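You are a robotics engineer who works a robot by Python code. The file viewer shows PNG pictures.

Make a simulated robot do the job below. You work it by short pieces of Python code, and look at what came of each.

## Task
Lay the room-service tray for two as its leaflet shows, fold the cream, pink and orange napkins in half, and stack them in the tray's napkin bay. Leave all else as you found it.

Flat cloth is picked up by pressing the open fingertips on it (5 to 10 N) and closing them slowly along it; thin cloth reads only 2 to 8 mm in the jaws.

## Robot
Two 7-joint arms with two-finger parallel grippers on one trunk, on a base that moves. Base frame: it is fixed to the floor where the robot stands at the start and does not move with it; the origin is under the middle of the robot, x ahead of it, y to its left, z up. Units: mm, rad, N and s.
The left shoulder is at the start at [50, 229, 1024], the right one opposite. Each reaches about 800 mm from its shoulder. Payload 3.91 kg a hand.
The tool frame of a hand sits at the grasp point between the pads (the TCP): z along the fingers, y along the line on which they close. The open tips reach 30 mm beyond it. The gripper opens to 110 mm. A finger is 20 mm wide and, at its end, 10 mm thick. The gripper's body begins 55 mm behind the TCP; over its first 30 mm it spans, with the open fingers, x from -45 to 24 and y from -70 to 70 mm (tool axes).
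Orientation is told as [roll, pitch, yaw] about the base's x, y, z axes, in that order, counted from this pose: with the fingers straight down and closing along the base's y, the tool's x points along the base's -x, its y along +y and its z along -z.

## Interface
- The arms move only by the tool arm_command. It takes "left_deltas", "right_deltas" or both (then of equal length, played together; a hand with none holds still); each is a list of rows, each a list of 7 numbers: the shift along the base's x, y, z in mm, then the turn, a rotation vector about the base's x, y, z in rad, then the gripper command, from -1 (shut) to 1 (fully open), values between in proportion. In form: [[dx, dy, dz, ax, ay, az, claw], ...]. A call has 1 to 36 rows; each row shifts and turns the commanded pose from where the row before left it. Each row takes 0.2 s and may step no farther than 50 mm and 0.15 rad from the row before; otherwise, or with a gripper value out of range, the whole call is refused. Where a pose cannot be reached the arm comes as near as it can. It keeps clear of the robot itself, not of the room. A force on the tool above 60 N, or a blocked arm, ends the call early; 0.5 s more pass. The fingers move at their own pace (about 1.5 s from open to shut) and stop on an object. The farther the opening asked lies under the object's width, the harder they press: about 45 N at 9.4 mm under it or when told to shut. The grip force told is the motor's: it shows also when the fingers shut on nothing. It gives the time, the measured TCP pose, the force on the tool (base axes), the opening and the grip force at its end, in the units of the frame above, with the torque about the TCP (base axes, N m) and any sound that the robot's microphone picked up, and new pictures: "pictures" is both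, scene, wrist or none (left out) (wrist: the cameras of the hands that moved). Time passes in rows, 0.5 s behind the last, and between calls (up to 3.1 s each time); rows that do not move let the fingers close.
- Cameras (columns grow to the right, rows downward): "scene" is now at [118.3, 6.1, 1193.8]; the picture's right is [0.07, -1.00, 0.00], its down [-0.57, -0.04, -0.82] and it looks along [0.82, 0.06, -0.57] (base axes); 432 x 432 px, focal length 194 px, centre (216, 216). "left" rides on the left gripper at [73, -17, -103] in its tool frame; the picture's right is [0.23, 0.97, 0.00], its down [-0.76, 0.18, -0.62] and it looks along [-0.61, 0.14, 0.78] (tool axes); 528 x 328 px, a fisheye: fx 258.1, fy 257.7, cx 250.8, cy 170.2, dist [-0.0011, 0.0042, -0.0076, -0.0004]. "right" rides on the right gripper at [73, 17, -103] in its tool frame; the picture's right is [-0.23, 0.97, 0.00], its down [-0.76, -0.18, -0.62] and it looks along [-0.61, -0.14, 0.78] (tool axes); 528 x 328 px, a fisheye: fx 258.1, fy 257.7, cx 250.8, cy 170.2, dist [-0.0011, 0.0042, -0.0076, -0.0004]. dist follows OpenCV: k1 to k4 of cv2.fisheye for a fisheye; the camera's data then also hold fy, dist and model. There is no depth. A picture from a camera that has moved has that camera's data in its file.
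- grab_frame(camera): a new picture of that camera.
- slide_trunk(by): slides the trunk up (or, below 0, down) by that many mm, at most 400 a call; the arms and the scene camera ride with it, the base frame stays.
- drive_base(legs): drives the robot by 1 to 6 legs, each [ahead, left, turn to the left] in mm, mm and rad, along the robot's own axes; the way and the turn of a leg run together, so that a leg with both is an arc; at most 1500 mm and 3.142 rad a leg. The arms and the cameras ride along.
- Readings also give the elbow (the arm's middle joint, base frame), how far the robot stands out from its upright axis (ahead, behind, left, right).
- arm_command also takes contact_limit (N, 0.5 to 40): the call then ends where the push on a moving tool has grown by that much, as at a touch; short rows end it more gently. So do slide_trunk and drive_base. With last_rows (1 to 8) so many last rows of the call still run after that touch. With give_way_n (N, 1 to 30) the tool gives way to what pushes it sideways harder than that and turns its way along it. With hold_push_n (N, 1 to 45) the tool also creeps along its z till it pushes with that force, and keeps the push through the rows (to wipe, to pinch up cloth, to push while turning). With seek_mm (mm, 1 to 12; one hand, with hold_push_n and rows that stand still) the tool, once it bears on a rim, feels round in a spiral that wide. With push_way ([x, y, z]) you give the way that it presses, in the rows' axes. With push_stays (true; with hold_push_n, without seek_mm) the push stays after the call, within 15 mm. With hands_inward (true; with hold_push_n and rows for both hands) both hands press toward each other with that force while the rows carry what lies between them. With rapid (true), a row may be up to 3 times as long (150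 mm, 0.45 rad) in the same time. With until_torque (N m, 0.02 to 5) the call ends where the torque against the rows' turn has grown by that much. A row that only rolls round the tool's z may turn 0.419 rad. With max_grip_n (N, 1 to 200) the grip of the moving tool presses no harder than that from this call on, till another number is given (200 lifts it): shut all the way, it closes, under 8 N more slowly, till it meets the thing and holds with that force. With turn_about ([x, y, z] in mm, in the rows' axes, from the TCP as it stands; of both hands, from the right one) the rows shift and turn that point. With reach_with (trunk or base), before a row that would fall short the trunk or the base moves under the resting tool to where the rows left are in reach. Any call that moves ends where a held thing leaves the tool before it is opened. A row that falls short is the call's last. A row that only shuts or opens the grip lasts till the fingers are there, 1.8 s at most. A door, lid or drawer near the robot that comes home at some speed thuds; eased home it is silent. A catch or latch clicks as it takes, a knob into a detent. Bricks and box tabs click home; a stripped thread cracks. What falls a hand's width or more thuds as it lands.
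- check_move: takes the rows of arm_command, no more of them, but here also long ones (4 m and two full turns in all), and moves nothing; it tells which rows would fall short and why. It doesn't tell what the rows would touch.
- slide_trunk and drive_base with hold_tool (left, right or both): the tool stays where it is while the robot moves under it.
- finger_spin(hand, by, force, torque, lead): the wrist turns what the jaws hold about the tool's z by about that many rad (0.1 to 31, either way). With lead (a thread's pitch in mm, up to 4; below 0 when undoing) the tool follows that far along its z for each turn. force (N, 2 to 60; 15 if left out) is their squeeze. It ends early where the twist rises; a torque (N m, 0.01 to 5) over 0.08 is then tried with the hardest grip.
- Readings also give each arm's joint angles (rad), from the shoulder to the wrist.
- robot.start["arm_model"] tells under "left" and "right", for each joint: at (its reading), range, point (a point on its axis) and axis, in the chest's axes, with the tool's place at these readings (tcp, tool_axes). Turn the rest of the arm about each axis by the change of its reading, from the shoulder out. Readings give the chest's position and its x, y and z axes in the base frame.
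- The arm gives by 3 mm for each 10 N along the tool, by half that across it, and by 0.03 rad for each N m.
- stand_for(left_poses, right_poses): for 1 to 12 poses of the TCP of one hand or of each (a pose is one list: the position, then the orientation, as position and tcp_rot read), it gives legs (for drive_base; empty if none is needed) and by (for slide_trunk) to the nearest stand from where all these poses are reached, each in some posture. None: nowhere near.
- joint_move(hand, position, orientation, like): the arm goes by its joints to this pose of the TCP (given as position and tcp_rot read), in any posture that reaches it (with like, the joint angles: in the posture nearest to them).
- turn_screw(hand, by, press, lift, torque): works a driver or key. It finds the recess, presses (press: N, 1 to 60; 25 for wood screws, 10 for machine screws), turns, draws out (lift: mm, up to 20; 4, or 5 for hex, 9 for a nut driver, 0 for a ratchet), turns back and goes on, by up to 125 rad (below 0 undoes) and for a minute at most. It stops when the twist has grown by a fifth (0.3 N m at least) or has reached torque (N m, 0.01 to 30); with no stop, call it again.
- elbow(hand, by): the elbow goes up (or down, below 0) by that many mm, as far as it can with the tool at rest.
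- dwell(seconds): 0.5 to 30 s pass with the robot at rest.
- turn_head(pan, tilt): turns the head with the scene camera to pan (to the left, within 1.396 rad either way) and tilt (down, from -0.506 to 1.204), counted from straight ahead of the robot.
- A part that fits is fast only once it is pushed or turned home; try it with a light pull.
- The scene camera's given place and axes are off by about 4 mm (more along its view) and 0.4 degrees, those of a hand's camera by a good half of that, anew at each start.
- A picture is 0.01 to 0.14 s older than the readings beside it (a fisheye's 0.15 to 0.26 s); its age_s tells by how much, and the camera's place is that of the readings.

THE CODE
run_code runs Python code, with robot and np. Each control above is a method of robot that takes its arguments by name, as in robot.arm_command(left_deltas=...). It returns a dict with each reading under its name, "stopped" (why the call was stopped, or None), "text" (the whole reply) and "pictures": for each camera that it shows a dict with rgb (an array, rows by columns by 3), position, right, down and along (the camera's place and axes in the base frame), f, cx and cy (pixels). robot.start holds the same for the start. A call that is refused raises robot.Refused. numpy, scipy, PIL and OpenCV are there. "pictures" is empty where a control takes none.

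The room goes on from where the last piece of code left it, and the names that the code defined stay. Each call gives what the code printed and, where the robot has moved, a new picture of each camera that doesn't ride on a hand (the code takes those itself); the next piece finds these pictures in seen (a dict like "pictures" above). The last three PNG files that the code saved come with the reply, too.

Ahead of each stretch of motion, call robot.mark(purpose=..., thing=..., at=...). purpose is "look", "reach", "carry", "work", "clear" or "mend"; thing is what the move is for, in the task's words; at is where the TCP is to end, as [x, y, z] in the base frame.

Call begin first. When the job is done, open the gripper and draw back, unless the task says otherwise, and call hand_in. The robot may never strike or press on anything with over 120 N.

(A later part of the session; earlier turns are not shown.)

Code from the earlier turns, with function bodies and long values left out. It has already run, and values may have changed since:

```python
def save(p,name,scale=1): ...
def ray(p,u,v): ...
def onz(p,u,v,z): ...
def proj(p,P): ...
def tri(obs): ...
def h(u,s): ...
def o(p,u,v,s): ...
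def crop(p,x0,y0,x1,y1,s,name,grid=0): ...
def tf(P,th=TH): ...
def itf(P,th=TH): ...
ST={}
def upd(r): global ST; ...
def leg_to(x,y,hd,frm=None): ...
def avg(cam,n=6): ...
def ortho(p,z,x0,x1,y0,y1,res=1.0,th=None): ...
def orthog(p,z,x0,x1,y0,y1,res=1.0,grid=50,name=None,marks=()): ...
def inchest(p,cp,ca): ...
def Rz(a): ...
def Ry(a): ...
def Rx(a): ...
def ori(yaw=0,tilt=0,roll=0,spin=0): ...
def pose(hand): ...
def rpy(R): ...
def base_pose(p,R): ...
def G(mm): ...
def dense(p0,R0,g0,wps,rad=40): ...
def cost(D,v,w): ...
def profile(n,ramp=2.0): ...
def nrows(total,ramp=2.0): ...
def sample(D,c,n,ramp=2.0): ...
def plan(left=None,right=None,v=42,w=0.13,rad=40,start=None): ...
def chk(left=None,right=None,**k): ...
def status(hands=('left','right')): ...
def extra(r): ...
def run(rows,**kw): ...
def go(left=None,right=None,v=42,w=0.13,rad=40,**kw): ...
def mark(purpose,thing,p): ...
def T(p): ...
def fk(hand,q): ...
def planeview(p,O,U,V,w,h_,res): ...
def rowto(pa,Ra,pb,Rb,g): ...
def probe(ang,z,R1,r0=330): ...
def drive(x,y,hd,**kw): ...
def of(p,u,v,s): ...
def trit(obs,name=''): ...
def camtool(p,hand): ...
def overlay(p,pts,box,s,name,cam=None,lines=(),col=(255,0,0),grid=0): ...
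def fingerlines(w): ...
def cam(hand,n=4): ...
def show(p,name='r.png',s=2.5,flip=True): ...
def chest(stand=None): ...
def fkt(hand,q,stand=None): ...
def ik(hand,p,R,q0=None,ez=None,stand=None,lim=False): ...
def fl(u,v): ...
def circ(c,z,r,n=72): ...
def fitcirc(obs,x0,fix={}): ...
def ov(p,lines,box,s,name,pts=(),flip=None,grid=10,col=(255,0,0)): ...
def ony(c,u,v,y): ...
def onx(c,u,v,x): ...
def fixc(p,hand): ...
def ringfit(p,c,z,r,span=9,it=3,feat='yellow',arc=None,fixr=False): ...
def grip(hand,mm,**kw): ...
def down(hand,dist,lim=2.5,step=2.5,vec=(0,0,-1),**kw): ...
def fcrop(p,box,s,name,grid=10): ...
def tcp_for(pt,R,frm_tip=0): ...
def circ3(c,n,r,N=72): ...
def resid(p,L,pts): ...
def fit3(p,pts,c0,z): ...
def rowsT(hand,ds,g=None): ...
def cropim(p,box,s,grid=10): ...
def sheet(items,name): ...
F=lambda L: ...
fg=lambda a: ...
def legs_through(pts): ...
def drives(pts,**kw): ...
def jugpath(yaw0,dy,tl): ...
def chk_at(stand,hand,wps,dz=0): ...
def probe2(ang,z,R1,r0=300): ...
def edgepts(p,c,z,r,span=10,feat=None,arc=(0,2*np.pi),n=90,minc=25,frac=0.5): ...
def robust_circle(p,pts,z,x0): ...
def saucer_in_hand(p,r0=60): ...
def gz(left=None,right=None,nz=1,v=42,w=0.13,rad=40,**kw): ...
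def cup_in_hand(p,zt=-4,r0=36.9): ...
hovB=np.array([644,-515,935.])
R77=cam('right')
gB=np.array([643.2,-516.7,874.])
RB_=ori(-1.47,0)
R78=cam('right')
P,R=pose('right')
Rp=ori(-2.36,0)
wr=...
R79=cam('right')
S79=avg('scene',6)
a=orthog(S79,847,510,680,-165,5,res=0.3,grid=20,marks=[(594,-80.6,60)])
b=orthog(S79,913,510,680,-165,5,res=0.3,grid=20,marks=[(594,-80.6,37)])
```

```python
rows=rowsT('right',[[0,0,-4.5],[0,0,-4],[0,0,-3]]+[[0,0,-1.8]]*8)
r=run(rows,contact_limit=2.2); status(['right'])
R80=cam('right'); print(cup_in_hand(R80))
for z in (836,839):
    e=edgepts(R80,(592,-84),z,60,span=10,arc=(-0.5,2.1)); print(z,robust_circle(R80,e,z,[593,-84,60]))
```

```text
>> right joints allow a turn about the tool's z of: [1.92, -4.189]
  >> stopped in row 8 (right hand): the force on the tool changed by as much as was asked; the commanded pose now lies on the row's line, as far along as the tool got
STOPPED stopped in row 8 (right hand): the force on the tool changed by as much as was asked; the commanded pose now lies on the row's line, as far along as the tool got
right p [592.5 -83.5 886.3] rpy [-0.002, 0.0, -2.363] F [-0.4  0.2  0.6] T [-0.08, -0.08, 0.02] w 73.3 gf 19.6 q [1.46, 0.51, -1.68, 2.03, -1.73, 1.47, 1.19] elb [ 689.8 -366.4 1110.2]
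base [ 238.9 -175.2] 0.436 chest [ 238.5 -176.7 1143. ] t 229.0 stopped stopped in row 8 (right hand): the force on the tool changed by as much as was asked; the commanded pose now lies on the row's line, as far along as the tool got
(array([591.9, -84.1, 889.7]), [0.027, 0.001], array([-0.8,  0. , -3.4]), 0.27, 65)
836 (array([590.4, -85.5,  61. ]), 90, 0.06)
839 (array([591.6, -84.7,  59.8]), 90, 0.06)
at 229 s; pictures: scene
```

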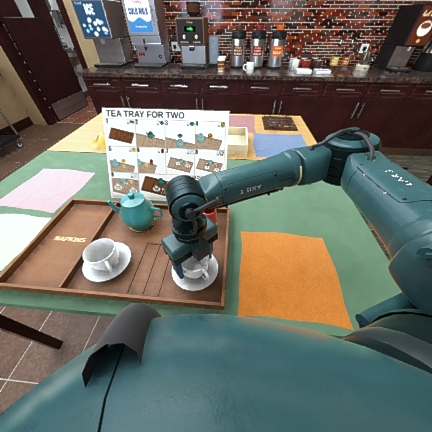

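```python
mark('clear','second cup',pose('right')[0])
run({'right_deltas':[[0,0,0,0,0,0,G(92)]]*2},max_grip_n=200); status(['right'])
print(cup_in_hand(cam('right')))
for nm in ['R10','R14','R33','R60','R61','R65','R71','S33','S37']:
    p=globals()[nm]; print(nm,tf(np.array(p['position'])))
ims=[orthog(globals()[nm],835,1000,1190,-500,-360,res=0.35,grid=20) for nm in ['R10','R14','R33']]
sheet(ims,'a.png')
ims=[orthog(globals()[nm],835,1000,1190,-500,-360,res=0.35,grid=20) for nm in ['R60','R61','R67']]
sheet(ims,'b.png')
```

```text
>> right joints allow a turn about the tool's z of: [1.92, -4.189]
right p [592.4 -83.6 886.3] rpy [-0.002, 0.0, -2.363] F [-0.5  0.5  0.2] T [-0.07, -0.07, 0.02] w 92.2 gf 0.2 q [1.46, 0.51, -1.68, 2.03, -1.73, 1.47, 1.19] elb [ 689.8 -366.4 1110.2]
base [ 238.8 -175.2] 0.436 chest [ 238.6 -176.6 1143. ] t 229.8 stopped None
(array([591.7, -83.8, 890. ]), [0.008, -0.005], array([-0.7, -0.4, -3.7]), 0.2, 64)
R10 [ 857.7 -231.1 1066.8]
R14 [ 960.5 -461.3  979.6]
R33 [ 972.4 -431.8 1078.8]
R60 [ 610.4 -238.5 1224.6]
R61 [ 791.6 -348.6 1015.9]
R65 [ 807.8 -372.7  942.2]
R71 [ 896.4 -202.1 1047.4]
S33 [ 813.2 -726.4 1199.9]
S37 [ 810.5 -909.1 1200.1]
at 230 s; pictures: scene, a.png, b.png
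```

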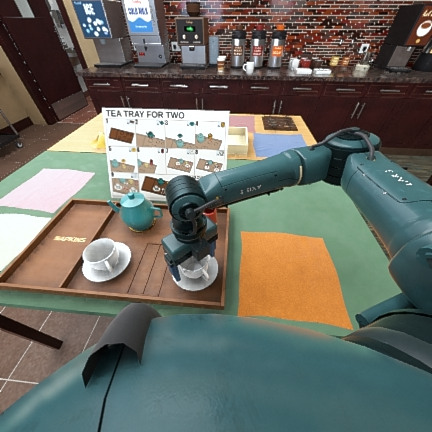

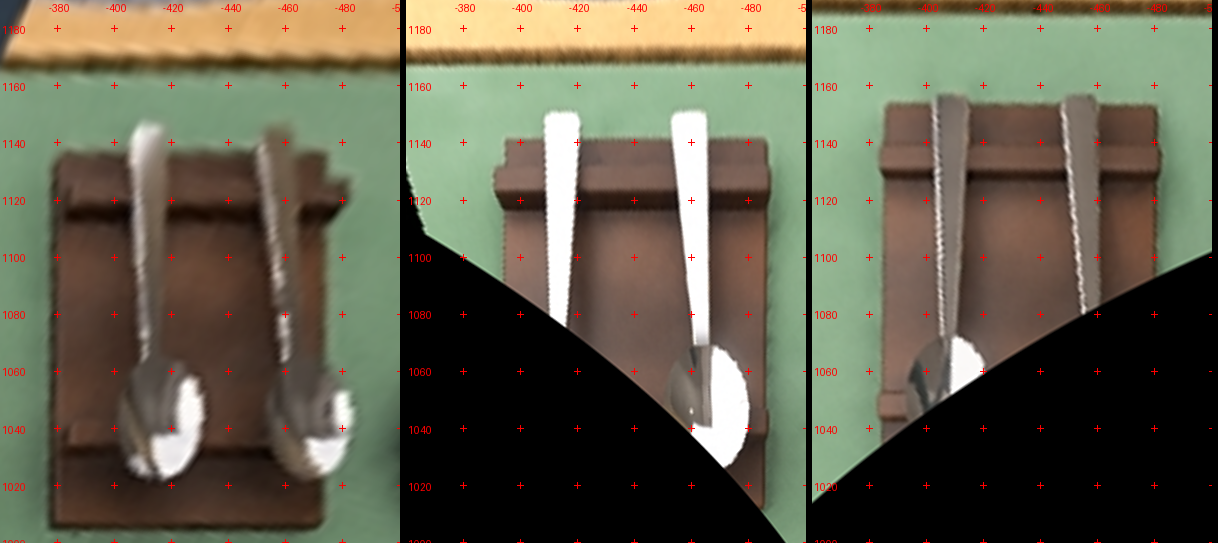

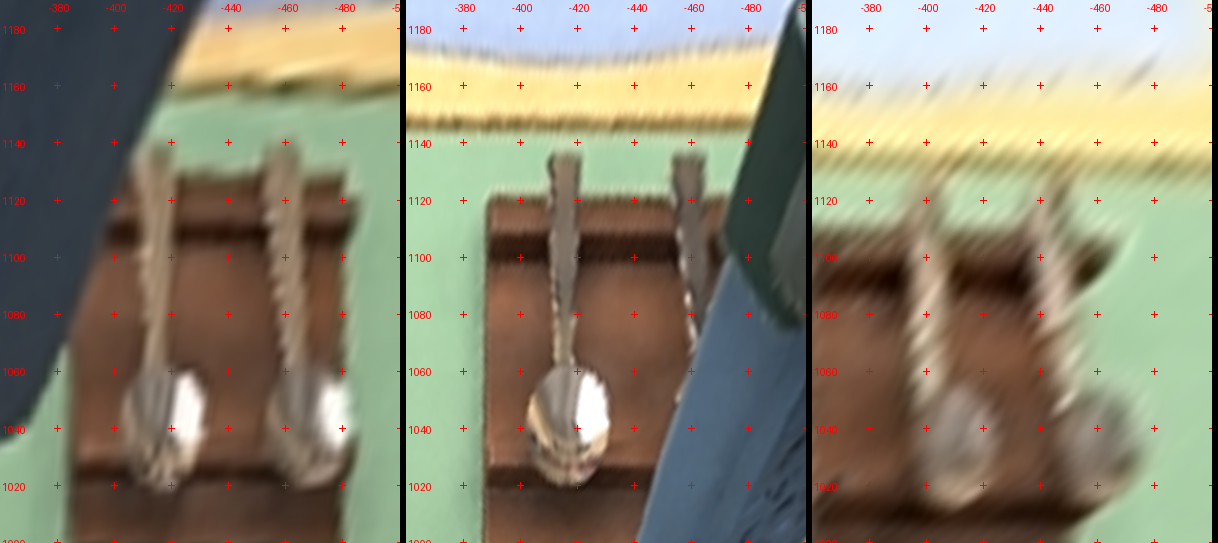

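```python
stand=(252,-255,1.0)
Rg=ori(-np.pi,-0.25); Rpl=ori(0,-0.25)
def tipw(pt,R): return tcp_for(pt,R,0)
wps=[(tipw((1090,-415,900),Rg),Rg),(tipw((1090,-415,828),Rg),Rg),(tipw((1090,-460,828),Rg),Rg),(tipw((1070,-440,920),Rg),Rg),(tipw((800,-250,960),ori(-1.57,-.25)),ori(-1.57,-.25)),(tipw((591,58,930),Rpl),Rpl),(tipw((591,58,824),Rpl),Rpl),(tipw((591,20,824),Rpl),Rpl)]
print(chk_at(stand,'right',wps))
P,R=pose('right'); mid=np.array([900,-390,990.])
wr=[(P+[0,0,48],R,G(92)),(P+[50,-60,95],ori(-2.5,-0.05),G(80)),(mid,ori(-3.05,-0.25),G(34))]
print(chk(right=wr)); print({k:v for k,v in ST.items() if 'stand' in k or 'out' in k})
```

```text
every row is in reach
(14, 'every row is in reach')
{'stands out': [460.0, 300.0, 600.0, 420.0], "right joints allow a turn about the tool's z of": [1.92, -4.189], "left joints allow a turn about the tool's z of": [3.491, -2.443]}
at 230 s; pictures: scene
```

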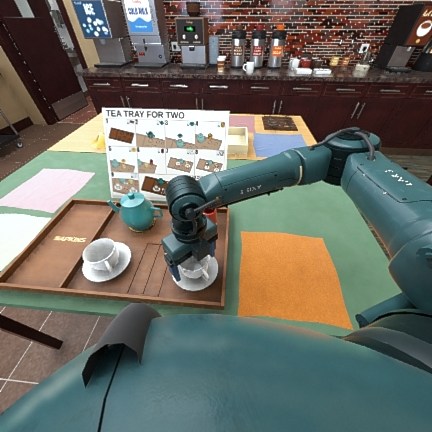

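```python
mark('reach','first spoon',[1083,-415,857])
go(right=wr,rad=[15,60])
drive(*stand,hold_tool='right')
```

```text
>> right joints allow a turn about the tool's z of: [2.269, -3.491]
right p [ 900.  -389.9  989.9] rpy [0.0, 0.253, -3.046] F [-0.3  0.5  0.4] T [-0.08, -0.04, -0.02] w 35.8 gf 0.0 q [1.59, 1.24, -1.51, 1.5, -1.71, 1.45, 0.61] elb [ 611.3 -572.5 1149.1]
base [ 238.8 -175.2] 0.436 chest [ 238.8 -176.7 1144.9] t 233.0 stopped None
left p [ 149.4  280.8 1029.9] rpy [-0.002, -0.166, 0.913] F [0.4 0.1 0.2] T [-0.03, 0.07, -0.01] w 110.1 gf 0.2 q [1.52, 1.41, -1.26, 2.03, 1.59, -1.66, 0.53] elb [-134.5  131.7 1145. ]
right p [ 896.8 -390.   989.7] rpy [0.005, 0.253, -3.044] F [-0.4  0.1  0.7] T [-0.02, -0.02, 0.0] w 35.8 gf 0.0 q [1.62, 2.08, -1.5, 1.91, -1.73, 1.51, 0.73] elb [ 634.2 -600.  1136.9]
base [ 247.6 -255.1] 1.004 chest [ 249.7 -255.5 1142.6] t 238.1 stopped None
at 238 s; pictures: scene
```

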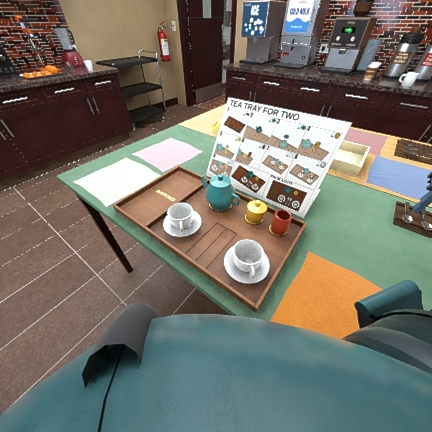

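```python
h1=tipw((1090,-414,878),Rg)
print(chk(right=[(h1+[-30,0,25],Rg,G(32)),(h1,Rg,G(32))]))
gz(right=[(h1+[-30,0,25],Rg,G(32)),(h1,Rg,G(32))],v=36,rad=30,nz=2)
R81=cam('right'); show(R81,'a.png',2.2)
orthog(R81,833,1000,1180,-500,-360,res=0.22,grid=20,name='b.png')
```

```text
(7, 'every row is in reach')
  >> right joints allow a turn about the tool's z of: [2.618, -3.316]
right p [1083.4 -413.8  907.5] rpy [0.0, 0.25, -3.139] F [-0.3  0.4  0.6] T [-0.06, -0.0, 0.0] w 32.8 gf 0.0 q [1.47, 1.53, -1.69, 0.83, -1.5, 1.17, 0.3] elb [ 745.8 -477.6 1137. ]
base [ 247.7 -255.1] 1.004 chest [ 249.5 -255.5 1142.6] t 240.2 stopped None
at 240 s; pictures: scene, a.png, b.png
```

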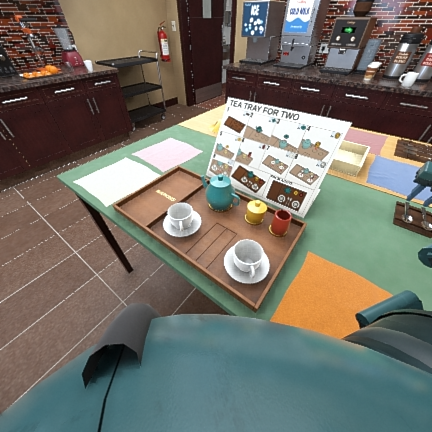

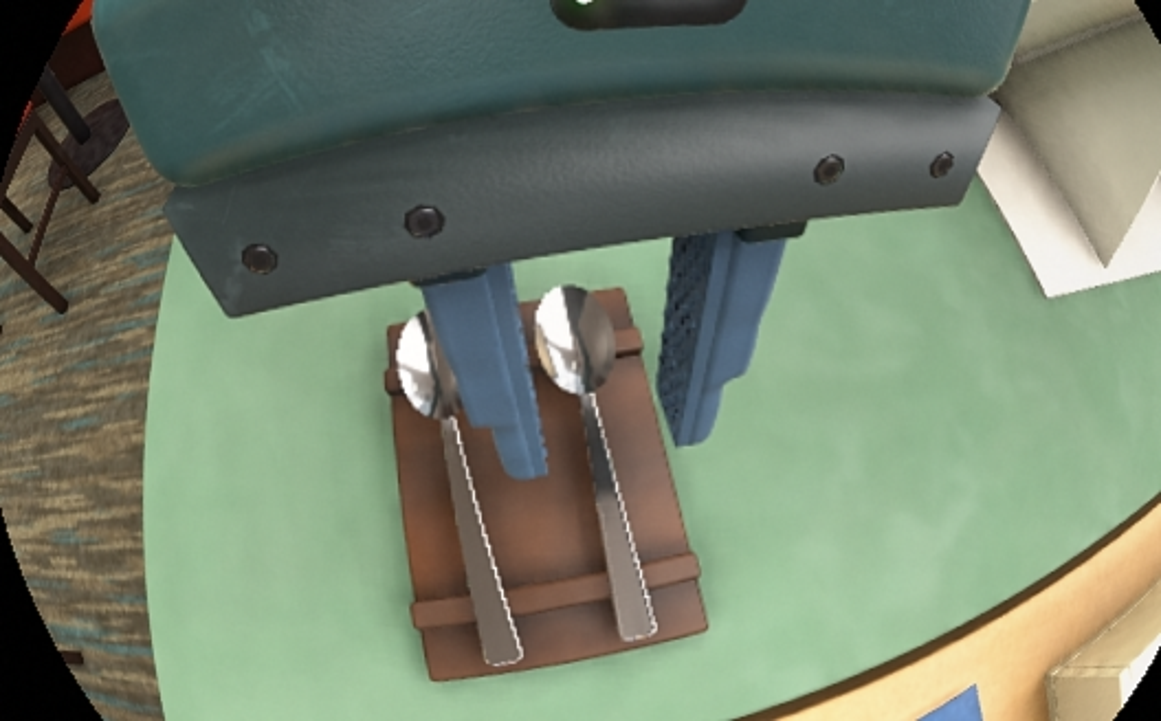

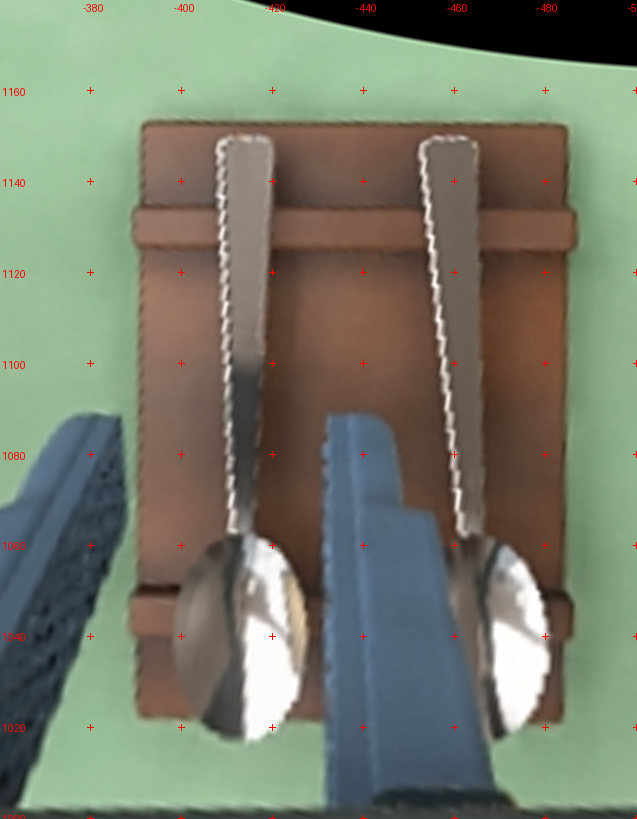

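```python
g1=tipw((1085,-413.7,828.5),Rg)
mark('reach','first spoon',g1)
gz(right=[(g1+[0,0,12],Rg,G(28))],v=20,nz=0)
run(rowsT('right',[[0,0,-3]]*4+[[0,0,0]]),contact_limit=3); status(['right'])
R82=cam('right'); show(R82,'a.png',2.2)
sheet([orthog(R82,z,1000,1180,-490,-380,res=0.25,grid=20) for z in (828,835)]+[orthog(R81,835,1000,1180,-490,-380,res=0.25,grid=20)],'b.png')
```

```text
>> right joints allow a turn about the tool's z of: [2.618, -3.316]
right p [1077.1 -414.6  869.4] rpy [0.0, 0.251, 3.134] F [-0.4  0.5  0.1] T [-0.08, -0.05, -0.01] w 29.8 gf 0.0 q [1.37, 1.52, -1.74, 0.84, -1.41, 1.05, 0.32] elb [ 746.3 -476.8 1131.9]
base [ 247.7 -255.1] 1.004 chest [ 249.5 -255.5 1142.6] t 241.6 stopped None
  >> right joints allow a turn about the tool's z of: [2.618, -3.316]
right p [1077.5 -413.9  857.7] rpy [0.002, 0.25, 3.136] F [-0.1  0.6  0.4] T [-0.1, -0.0, -0.02] w 29.8 gf 0.1 q [1.33, 1.51, -1.76, 0.82, -1.37, 1.02, 0.31] elb [ 749.2 -471.4 1130.1]
base [ 247.7 -255.1] 1.004 chest [ 249.5 -255.5 1142.6] t 242.8 stopped None
at 243 s; pictures: scene, a.png, b.png
```

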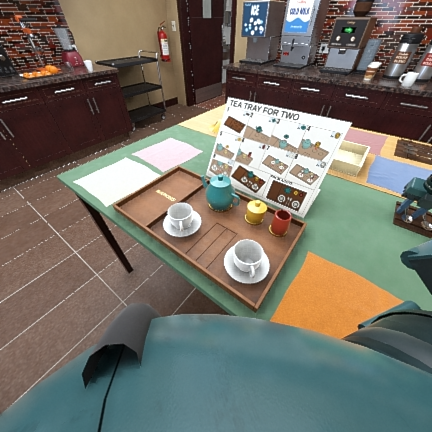

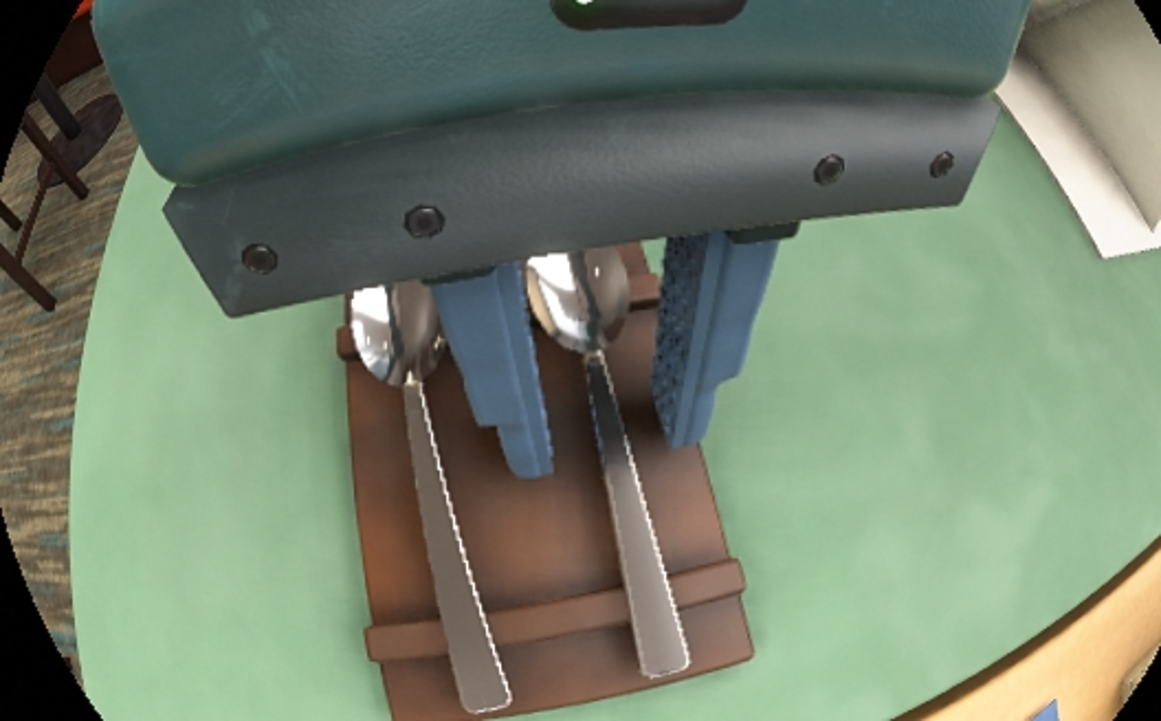

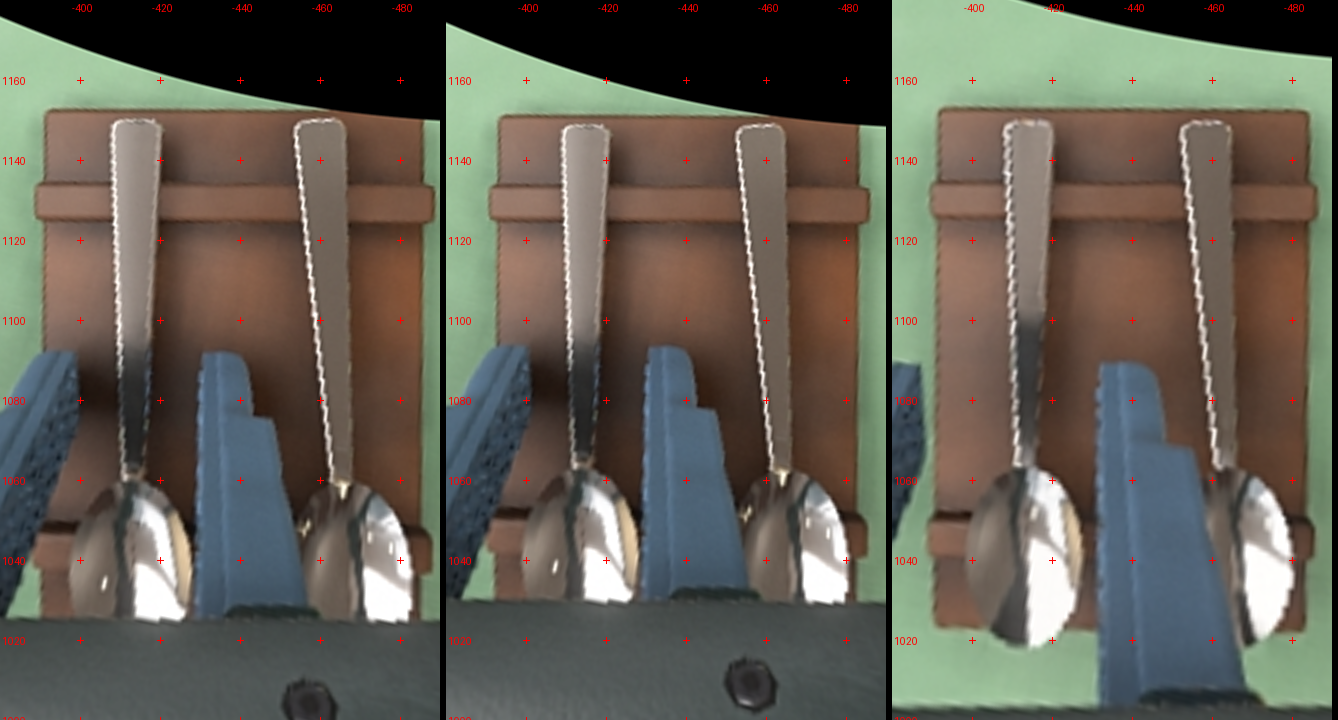

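```python
run(rowsT('right',[[0,0,-2.5]],g=G(24)),contact_limit=3)
grip('right',None,max_grip_n=25)
R83=cam('right'); show(R83,'a.png',2.2)
```

```text
>> right joints allow a turn about the tool's z of: [2.618, -3.316]
  >> stopped in row 1 (right hand): the force on the tool changed by as much as was asked; the commanded pose now lies on the row's line, as far along as the tool got
STOPPED stopped in row 1 (right hand): the force on the tool changed by as much as was asked; the commanded pose now lies on the row's line, as far along as the tool got
  >> right joints allow a turn about the tool's z of: [2.618, -3.316]
right p [1076.5 -413.9  856.9] rpy [0.002, 0.25, 3.136] F [-0.1  0.4  0.2] T [-0.06, 0.01, -0.01] w 6.2 gf 40.2 q [1.33, 1.51, -1.76, 0.83, -1.37, 1.01, 0.32] elb [ 748.5 -472.2 1129.9]
base [ 247.7 -255.1] 1.004 chest [ 249.5 -255.5 1142.6] t 245.1 stopped None
at 245 s; pictures: scene, a.png
```

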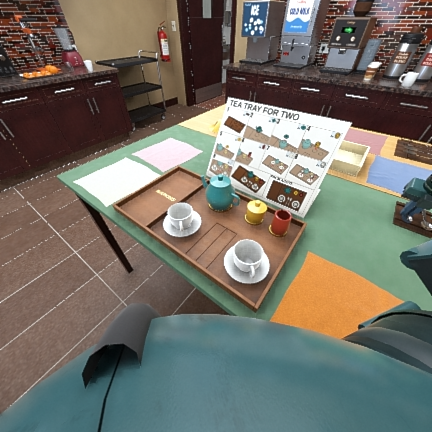

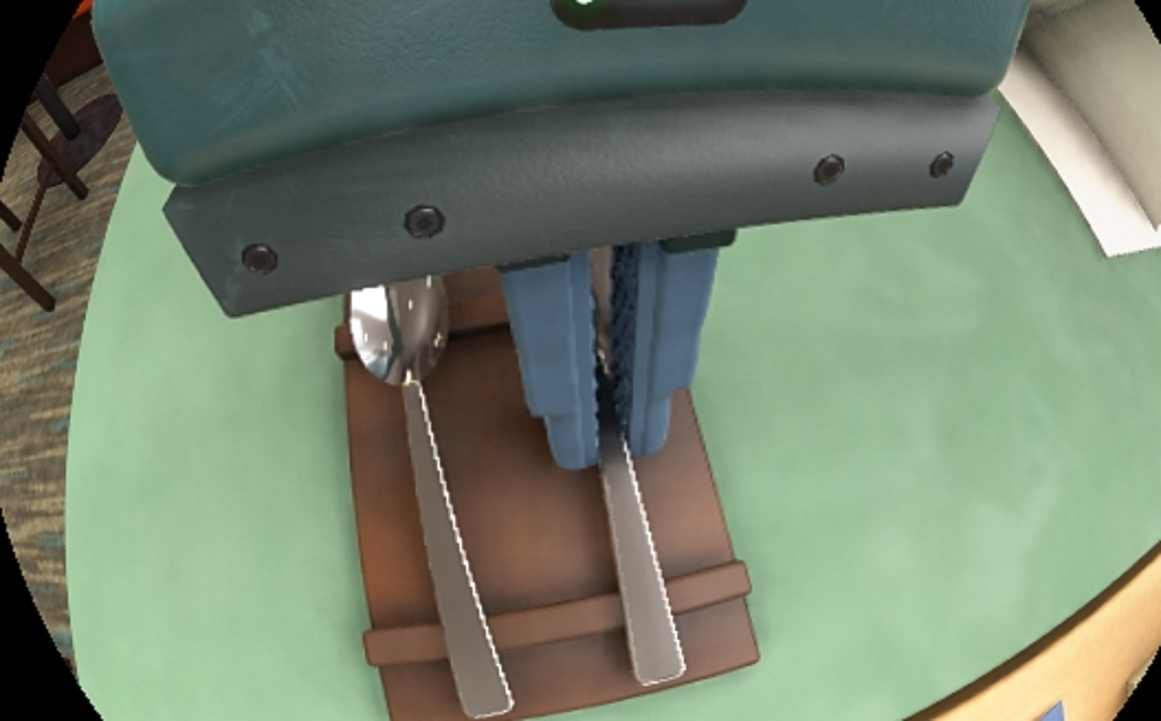

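```python
P,R=pose('right')
hs=tipw((592,57,880),Rpl)
wr=[(P+[-2,0,30],R,-1),(P+[-50,15,90],ori(-2.9,-0.25),-1),(np.array([800,-230,985.]),ori(-1.5,-.25),-1),(hs+[10,-35,62],ori(-0.1,-0.25),-1),(hs,Rpl,-1)]
print(chk(right=wr))
mark('carry','first spoon',tipw((592,57,824),Rpl))
rows=plan(right=wr,v=40,w=0.14,rad=[15,50,80,30]); print(len(rows['right_deltas']))
```

```text
(28, 'every row is in reach')
27
at 245 s; pictures: scene
```

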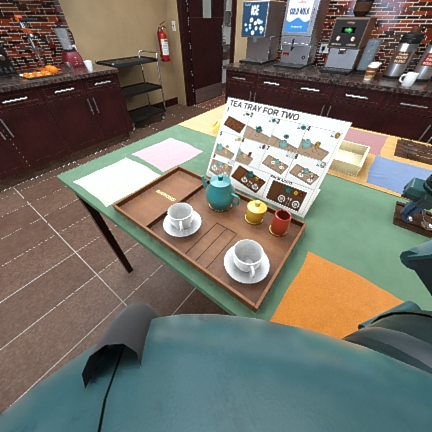

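```python
rows['right_deltas']+=[[0,0,0,0,0,0,-1.]]*2
run(rows); status(['right'])
R84=cam('right'); show(R84,'a.png',2.2); S84=avg('scene',6)
sheet([orthog(R84,826,490,700,-30,110,res=0.3,grid=20),orthog(R84,884,490,700,-30,110,res=0.3,grid=20),orthog(S84,892,490,700,-30,110,res=0.3,grid=20)],'b.png')
```

```text
>> right joints allow a turn about the tool's z of: [4.189, -1.745]
right p [599.6  57.  908.4] rpy [-0.002, 0.248, 0.0] F [-0.8  0.4  0.4] T [-0.06, -0.12, 0.05] w 6.2 gf 39.9 q [1.44, 0.68, -1.55, 1.69, -1.45, 1.42, -1.15] elb [ 755.8 -221.5 1110. ]
base [ 247.7 -255.1] 1.004 chest [ 249.5 -255.5 1142. ] t 251.1 stopped None
at 251 s; pictures: scene, a.png, b.png
```

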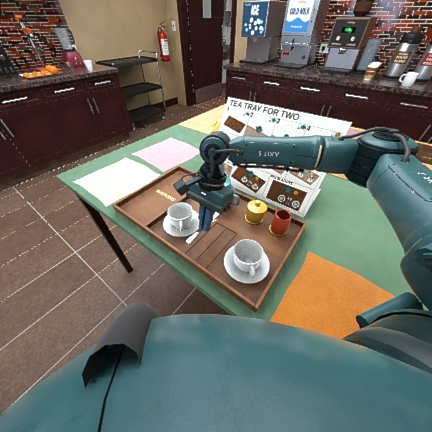

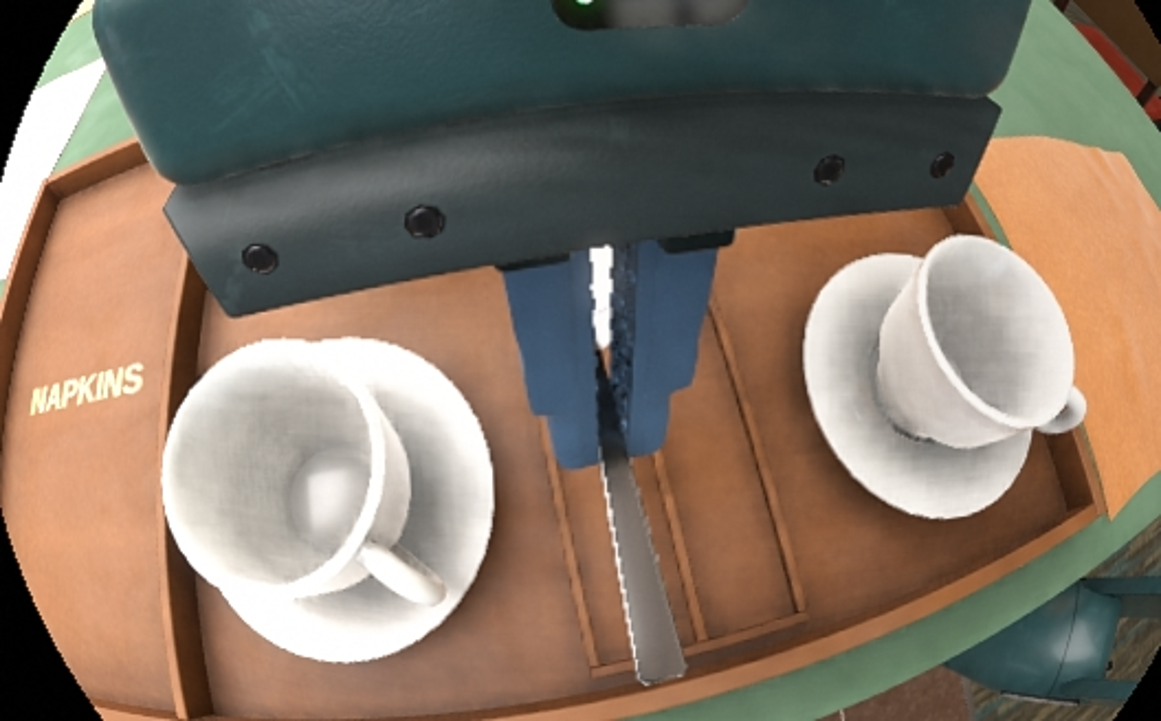

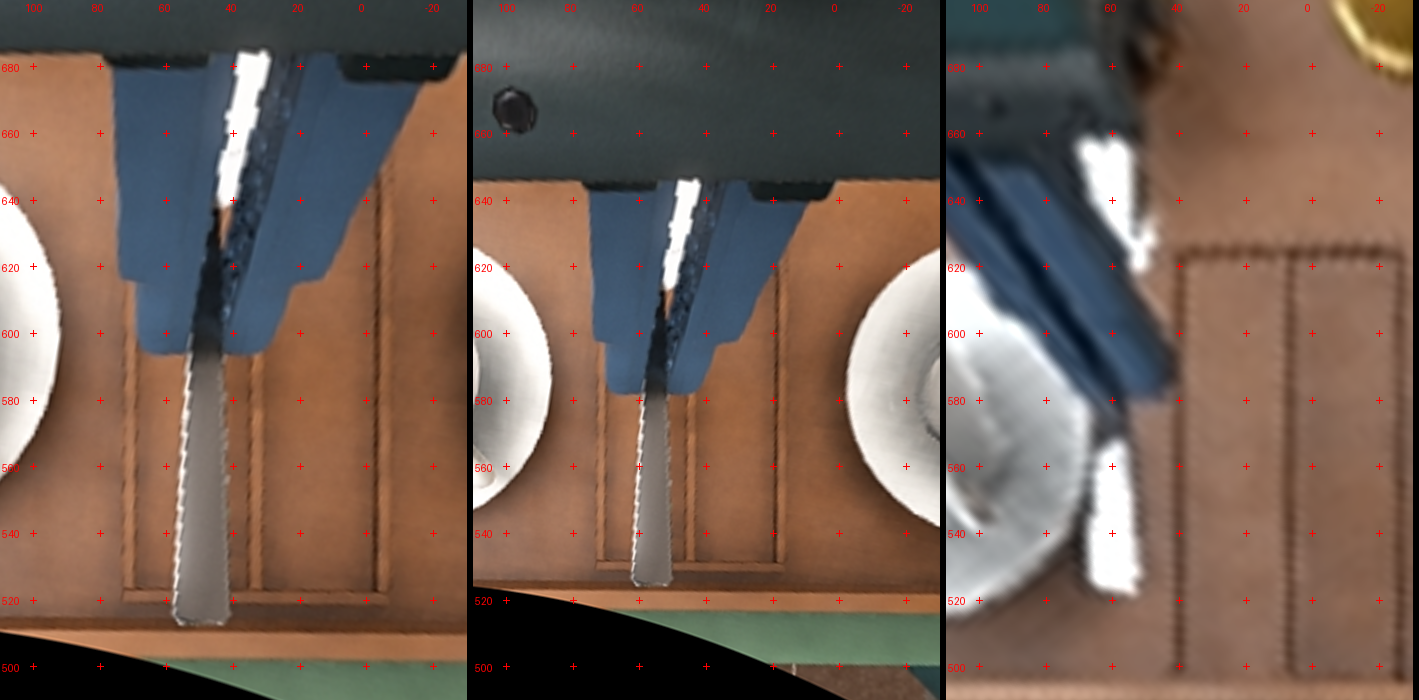

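```python
P,R=pose('right'); Rq=ori(0.01,-0.25)
gz(right=[(P+[4.7,-2.8,-41],Rq,-1)],v=18,nz=1)
R85=cam('right'); orthog(R85,826,490,700,-30,110,res=0.3,grid=20,name='b.png')
```

```text
>> right joints allow a turn about the tool's z of: [4.189, -1.745]
right p [605.1  54.3 867. ] rpy [-0.002, 0.248, 0.009] F [-1.   0.5  0.4] T [-0.07, -0.16, 0.06] w 6.2 gf 39.9 q [1.37, 0.68, -1.58, 1.66, -1.5, 1.35, -1.2] elb [ 754.3 -224.3 1091.9]
base [ 247.7 -255.1] 1.004 chest [ 249.5 -255.5 1142. ] t 252.6 stopped None
at 253 s; pictures: scene, b.png
```

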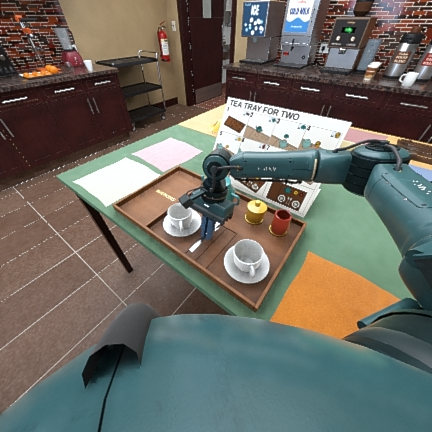

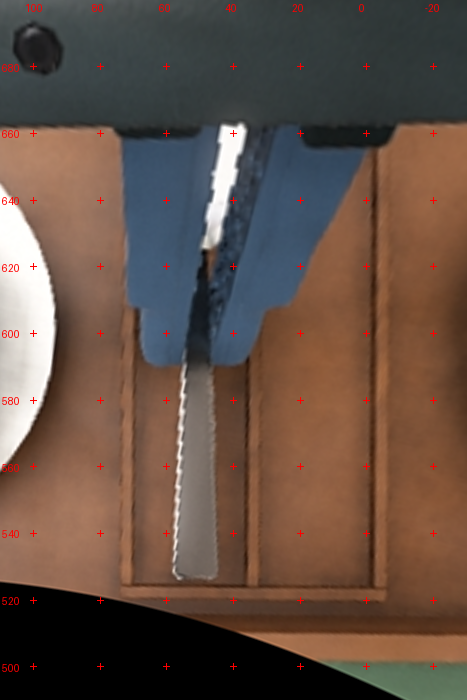

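```python
r=run(rowsT('right',[[0.3,0,-3.5],[0.2,0,-3]]+[[0,0,-1.8]]*9),contact_limit=2.2); status(['right'])
R86=cam('right'); show(R86,'a.png',2.2)
```

```text
>> right joints allow a turn about the tool's z of: [4.189, -1.745]
  >> stopped in row 8 (right hand): the force on the tool changed by as much as was asked; the commanded pose now lies on the row's line, as far along as the tool got
STOPPED stopped in row 8 (right hand): the force on the tool changed by as much as was asked; the commanded pose now lies on the row's line, as far along as the tool got
right p [605.3  54.3 854.8] rpy [-0.002, 0.248, 0.009] F [-0.8  0.3  1.1] T [-0.07, -0.16, 0.05] w 6.2 gf 39.8 q [1.35, 0.67, -1.59, 1.64, -1.52, 1.33, -1.21] elb [ 753.6 -223.7 1086.1]
base [ 247.7 -255.1] 1.004 chest [ 249.5 -255.6 1142. ] t 254.7 stopped stopped in row 8 (right hand): the force on the tool changed by as much as was asked; the commanded pose now lies on the row's line, as far along as the tool got
at 255 s; pictures: scene, a.png
```

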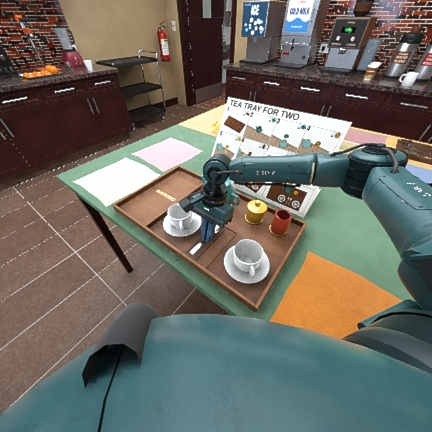

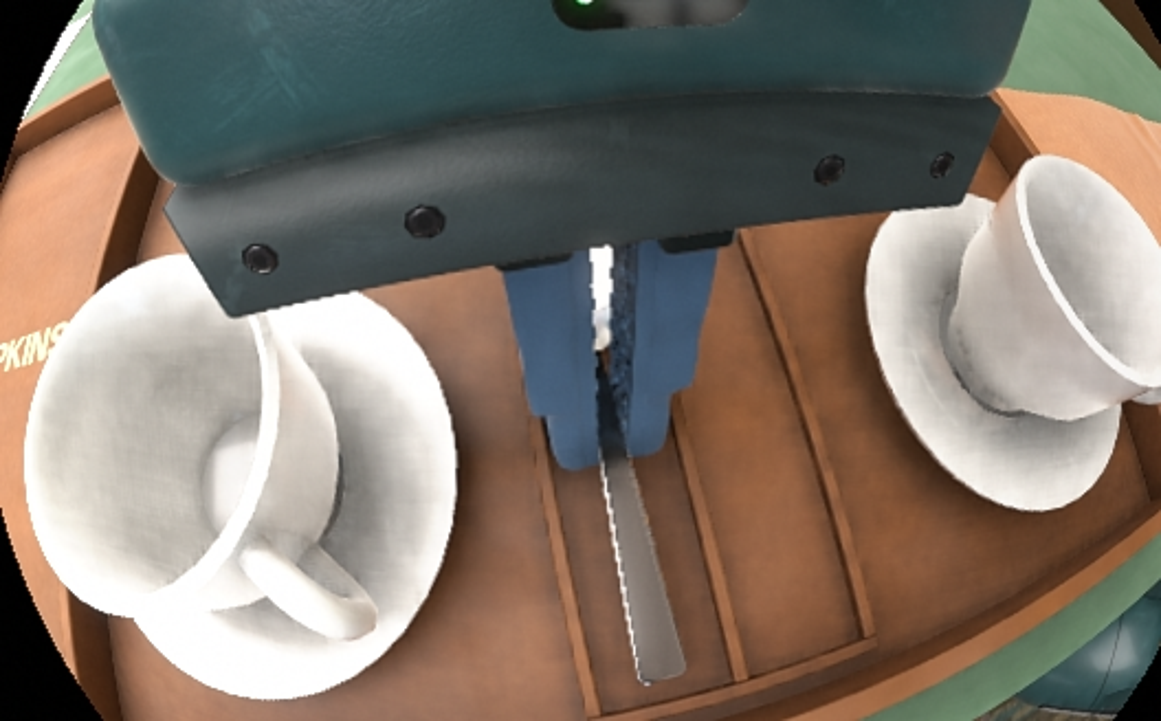

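```python
mark('clear','first spoon',pose('right')[0]+[0,0,40])
run({'right_deltas':[[0,0,0,0,0,0,G(13)]]*2},max_grip_n=200); status(['right'])
P,R=pose('right'); Rg2=ori(-np.pi+0.052,-0.25)
g2=tipw((1084,-464,828.0),Rg2)
wr=[(P+[5,0,35],R,G(13)),(P+[15,-35,110],ori(-0.15,-0.25),G(18)),(np.array([800,-250,990.]),ori(-1.55,-.25),G(24)),(g2+[-30,10,75],ori(-2.95,-0.25),G(26)),(g2+[0,0,28],Rg2,G(26))]
print(chk(right=wr+[(g2,Rg2,G(26))]))
```

```text
>> right joints allow a turn about the tool's z of: [4.189, -1.745]
right p [605.3  53.2 854.7] rpy [-0.004, 0.251, 0.016] F [-1.1 -2.9  1.5] T [-0.19, -0.13, -0.03] w 12.6 gf 0.0 q [1.35, 0.68, -1.59, 1.64, -1.52, 1.34, -1.22] elb [ 753.  -224.5 1086. ]
base [ 247.7 -255.1] 1.004 chest [ 249.5 -255.8 1142. ] t 255.6 stopped None
(29, 'every row is in reach')
at 256 s; pictures: scene
```

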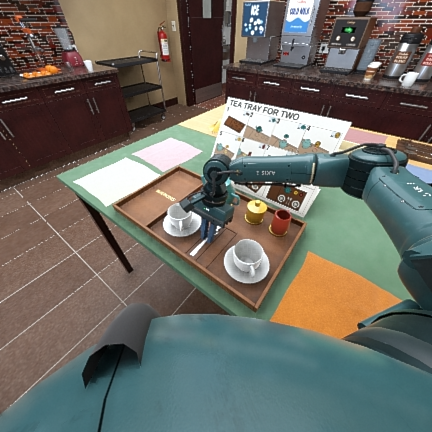

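```python
mark('reach','second spoon',g2)
gz(right=wr,v=42,w=0.14,rad=[12,50,80,30],nz=2)
R87=cam('right'); show(R87,'a.png',2.2); S87=avg('scene',6)
sheet([orthog(R87,833,1000,1180,-520,-380,res=0.28,grid=20),orthog(S87,836,490,700,-50,130,res=0.33,grid=20)],'b.png')
```

```text
>> right joints allow a turn about the tool's z of: [2.793, -3.142]
right p [1076.9 -464.1  884.4] rpy [0.003, 0.25, -3.094] F [-0.3  0.7  0.6] T [-0.11, -0.02, -0.01] w 26.7 gf 0.1 q [1.34, 1.58, -1.7, 0.77, -1.34, 1.08, 0.12] elb [ 738.1 -492.9 1136.1]
base [ 247.7 -255.1] 1.004 chest [ 249.5 -255.5 1142. ] t 261.5 stopped None
at 262 s; pictures: scene, a.png, b.png
```

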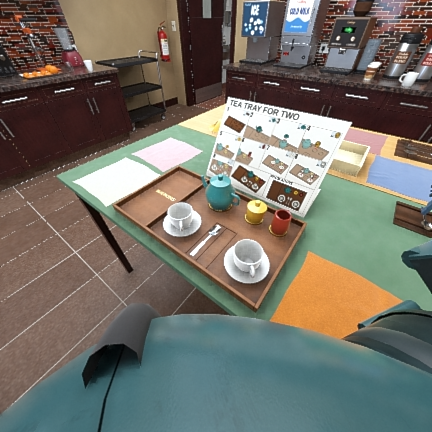

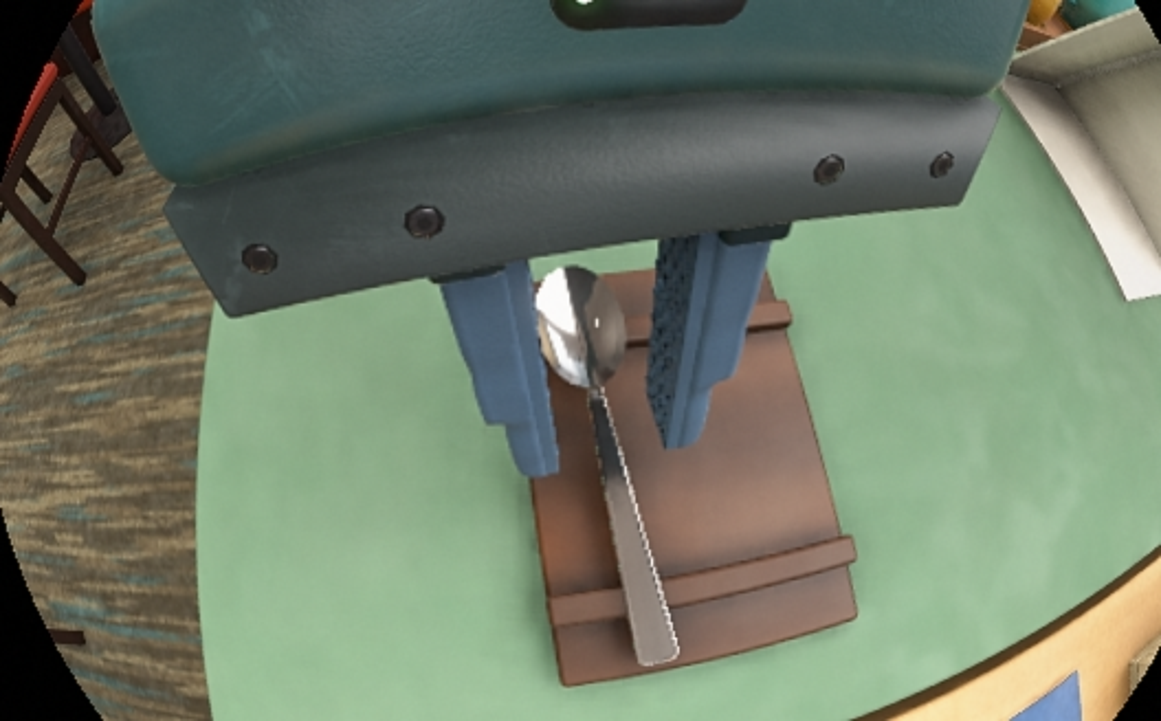

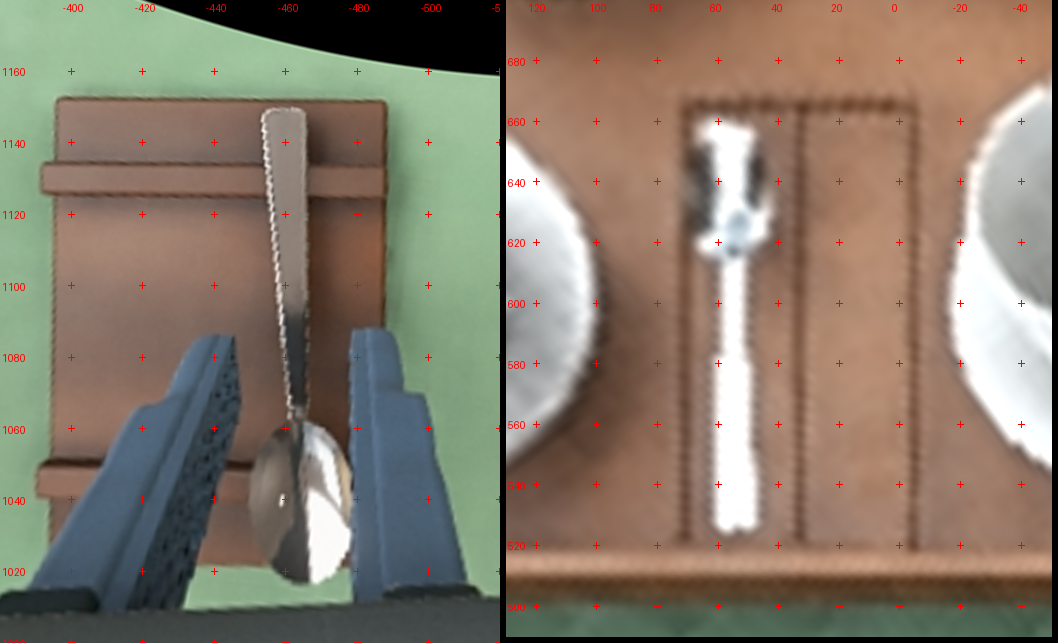

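```python
g2=np.array([1076.6,-464.0,857.6]); Rg2=ori(-np.pi+0.042,-0.25)
gz(right=[(g2+[0,0,5],Rg2,G(26))],v=14,nz=0)
run(rowsT('right',[[0,0,-2.5]]*2),contact_limit=4)
grip('right',None,max_grip_n=25)
R88=cam('right'); show(R88,'a.png',2.2)
```

```text
>> right joints allow a turn about the tool's z of: [2.793, -2.967]
right p [1076.7 -463.6  863.1] rpy [0.003, 0.25, -3.092] F [-0.1  0.5  0.5] T [-0.08, -0.0, -0.01] w 26.7 gf 0.0 q [1.28, 1.56, -1.74, 0.75, -1.26, 1.01, 0.1] elb [ 741.6 -485.7 1132.1]
base [ 247.7 -255.1] 1.004 chest [ 249.5 -255.6 1142. ] t 262.7 stopped None
  >> right joints allow a turn about the tool's z of: [2.793, -2.967]
  >> right joints allow a turn about the tool's z of: [2.793, -2.967]
right p [1076.5 -463.9  858.4] rpy [0.003, 0.251, -3.096] F [-0.4  0.3  0.8] T [-0.06, -0.03, -0.01] w 6.6 gf 24.8 q [1.27, 1.55, -1.75, 0.74, -1.24, 1.0, 0.1] elb [ 742.6 -483.8 1130.9]
base [ 247.7 -255.1] 1.004 chest [ 249.5 -255.5 1142. ] t 264.8 stopped None
at 265 s; pictures: scene, a.png
```

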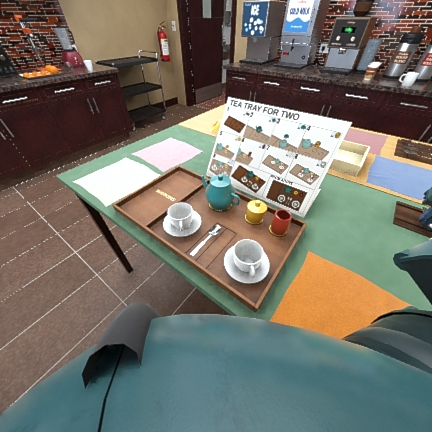

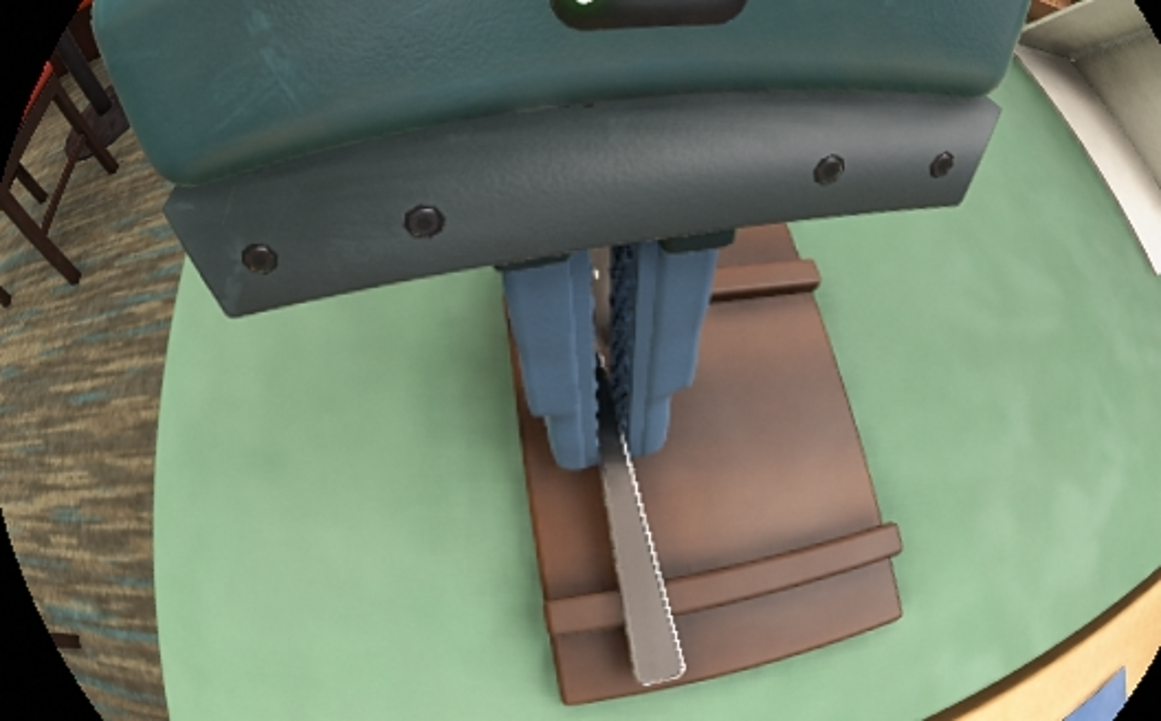

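```python
P,R=pose('right'); Rq=ori(0.01,-0.25)
hs=np.array([605.3,14.8,870.])
wr=[(P+[-2,0,30],R,-1),(P+[-50,25,90],ori(-2.85,-0.25),-1),(np.array([800,-260,985.]),ori(-1.5,-.25),-1),(hs+[6,-12,100],ori(-0.05,-0.25),-1),(hs+[0,0,40],Rq,-1),(hs,Rq,-1)]
print(chk(right=wr))
mark('carry','second spoon',hs-[0,0,15])
gz(right=wr,v=40,w=0.14,rad=[15,50,80,35,15],nz=2)
R89=cam('right'); orthog(R89,826,490,700,-50,90,res=0.3,grid=20,name='b.png')
```

```text
(29, 'every row is in reach')
  >> right joints allow a turn about the tool's z of: [4.189, -1.745]
right p [605.   14.7 868.8] rpy [0.0, 0.253, 0.005] F [-0.5  0.7 -0.3] T [-0.1, -0.07, 0.07] w 6.4 gf 25.2 q [1.36, 0.8, -1.58, 1.81, -1.52, 1.34, -1.16] elb [ 765.8 -260.5 1092.9]
base [ 247.7 -255.1] 1.004 chest [ 249.5 -255.5 1142.3] t 270.9 stopped None
at 271 s; pictures: scene, b.png
```

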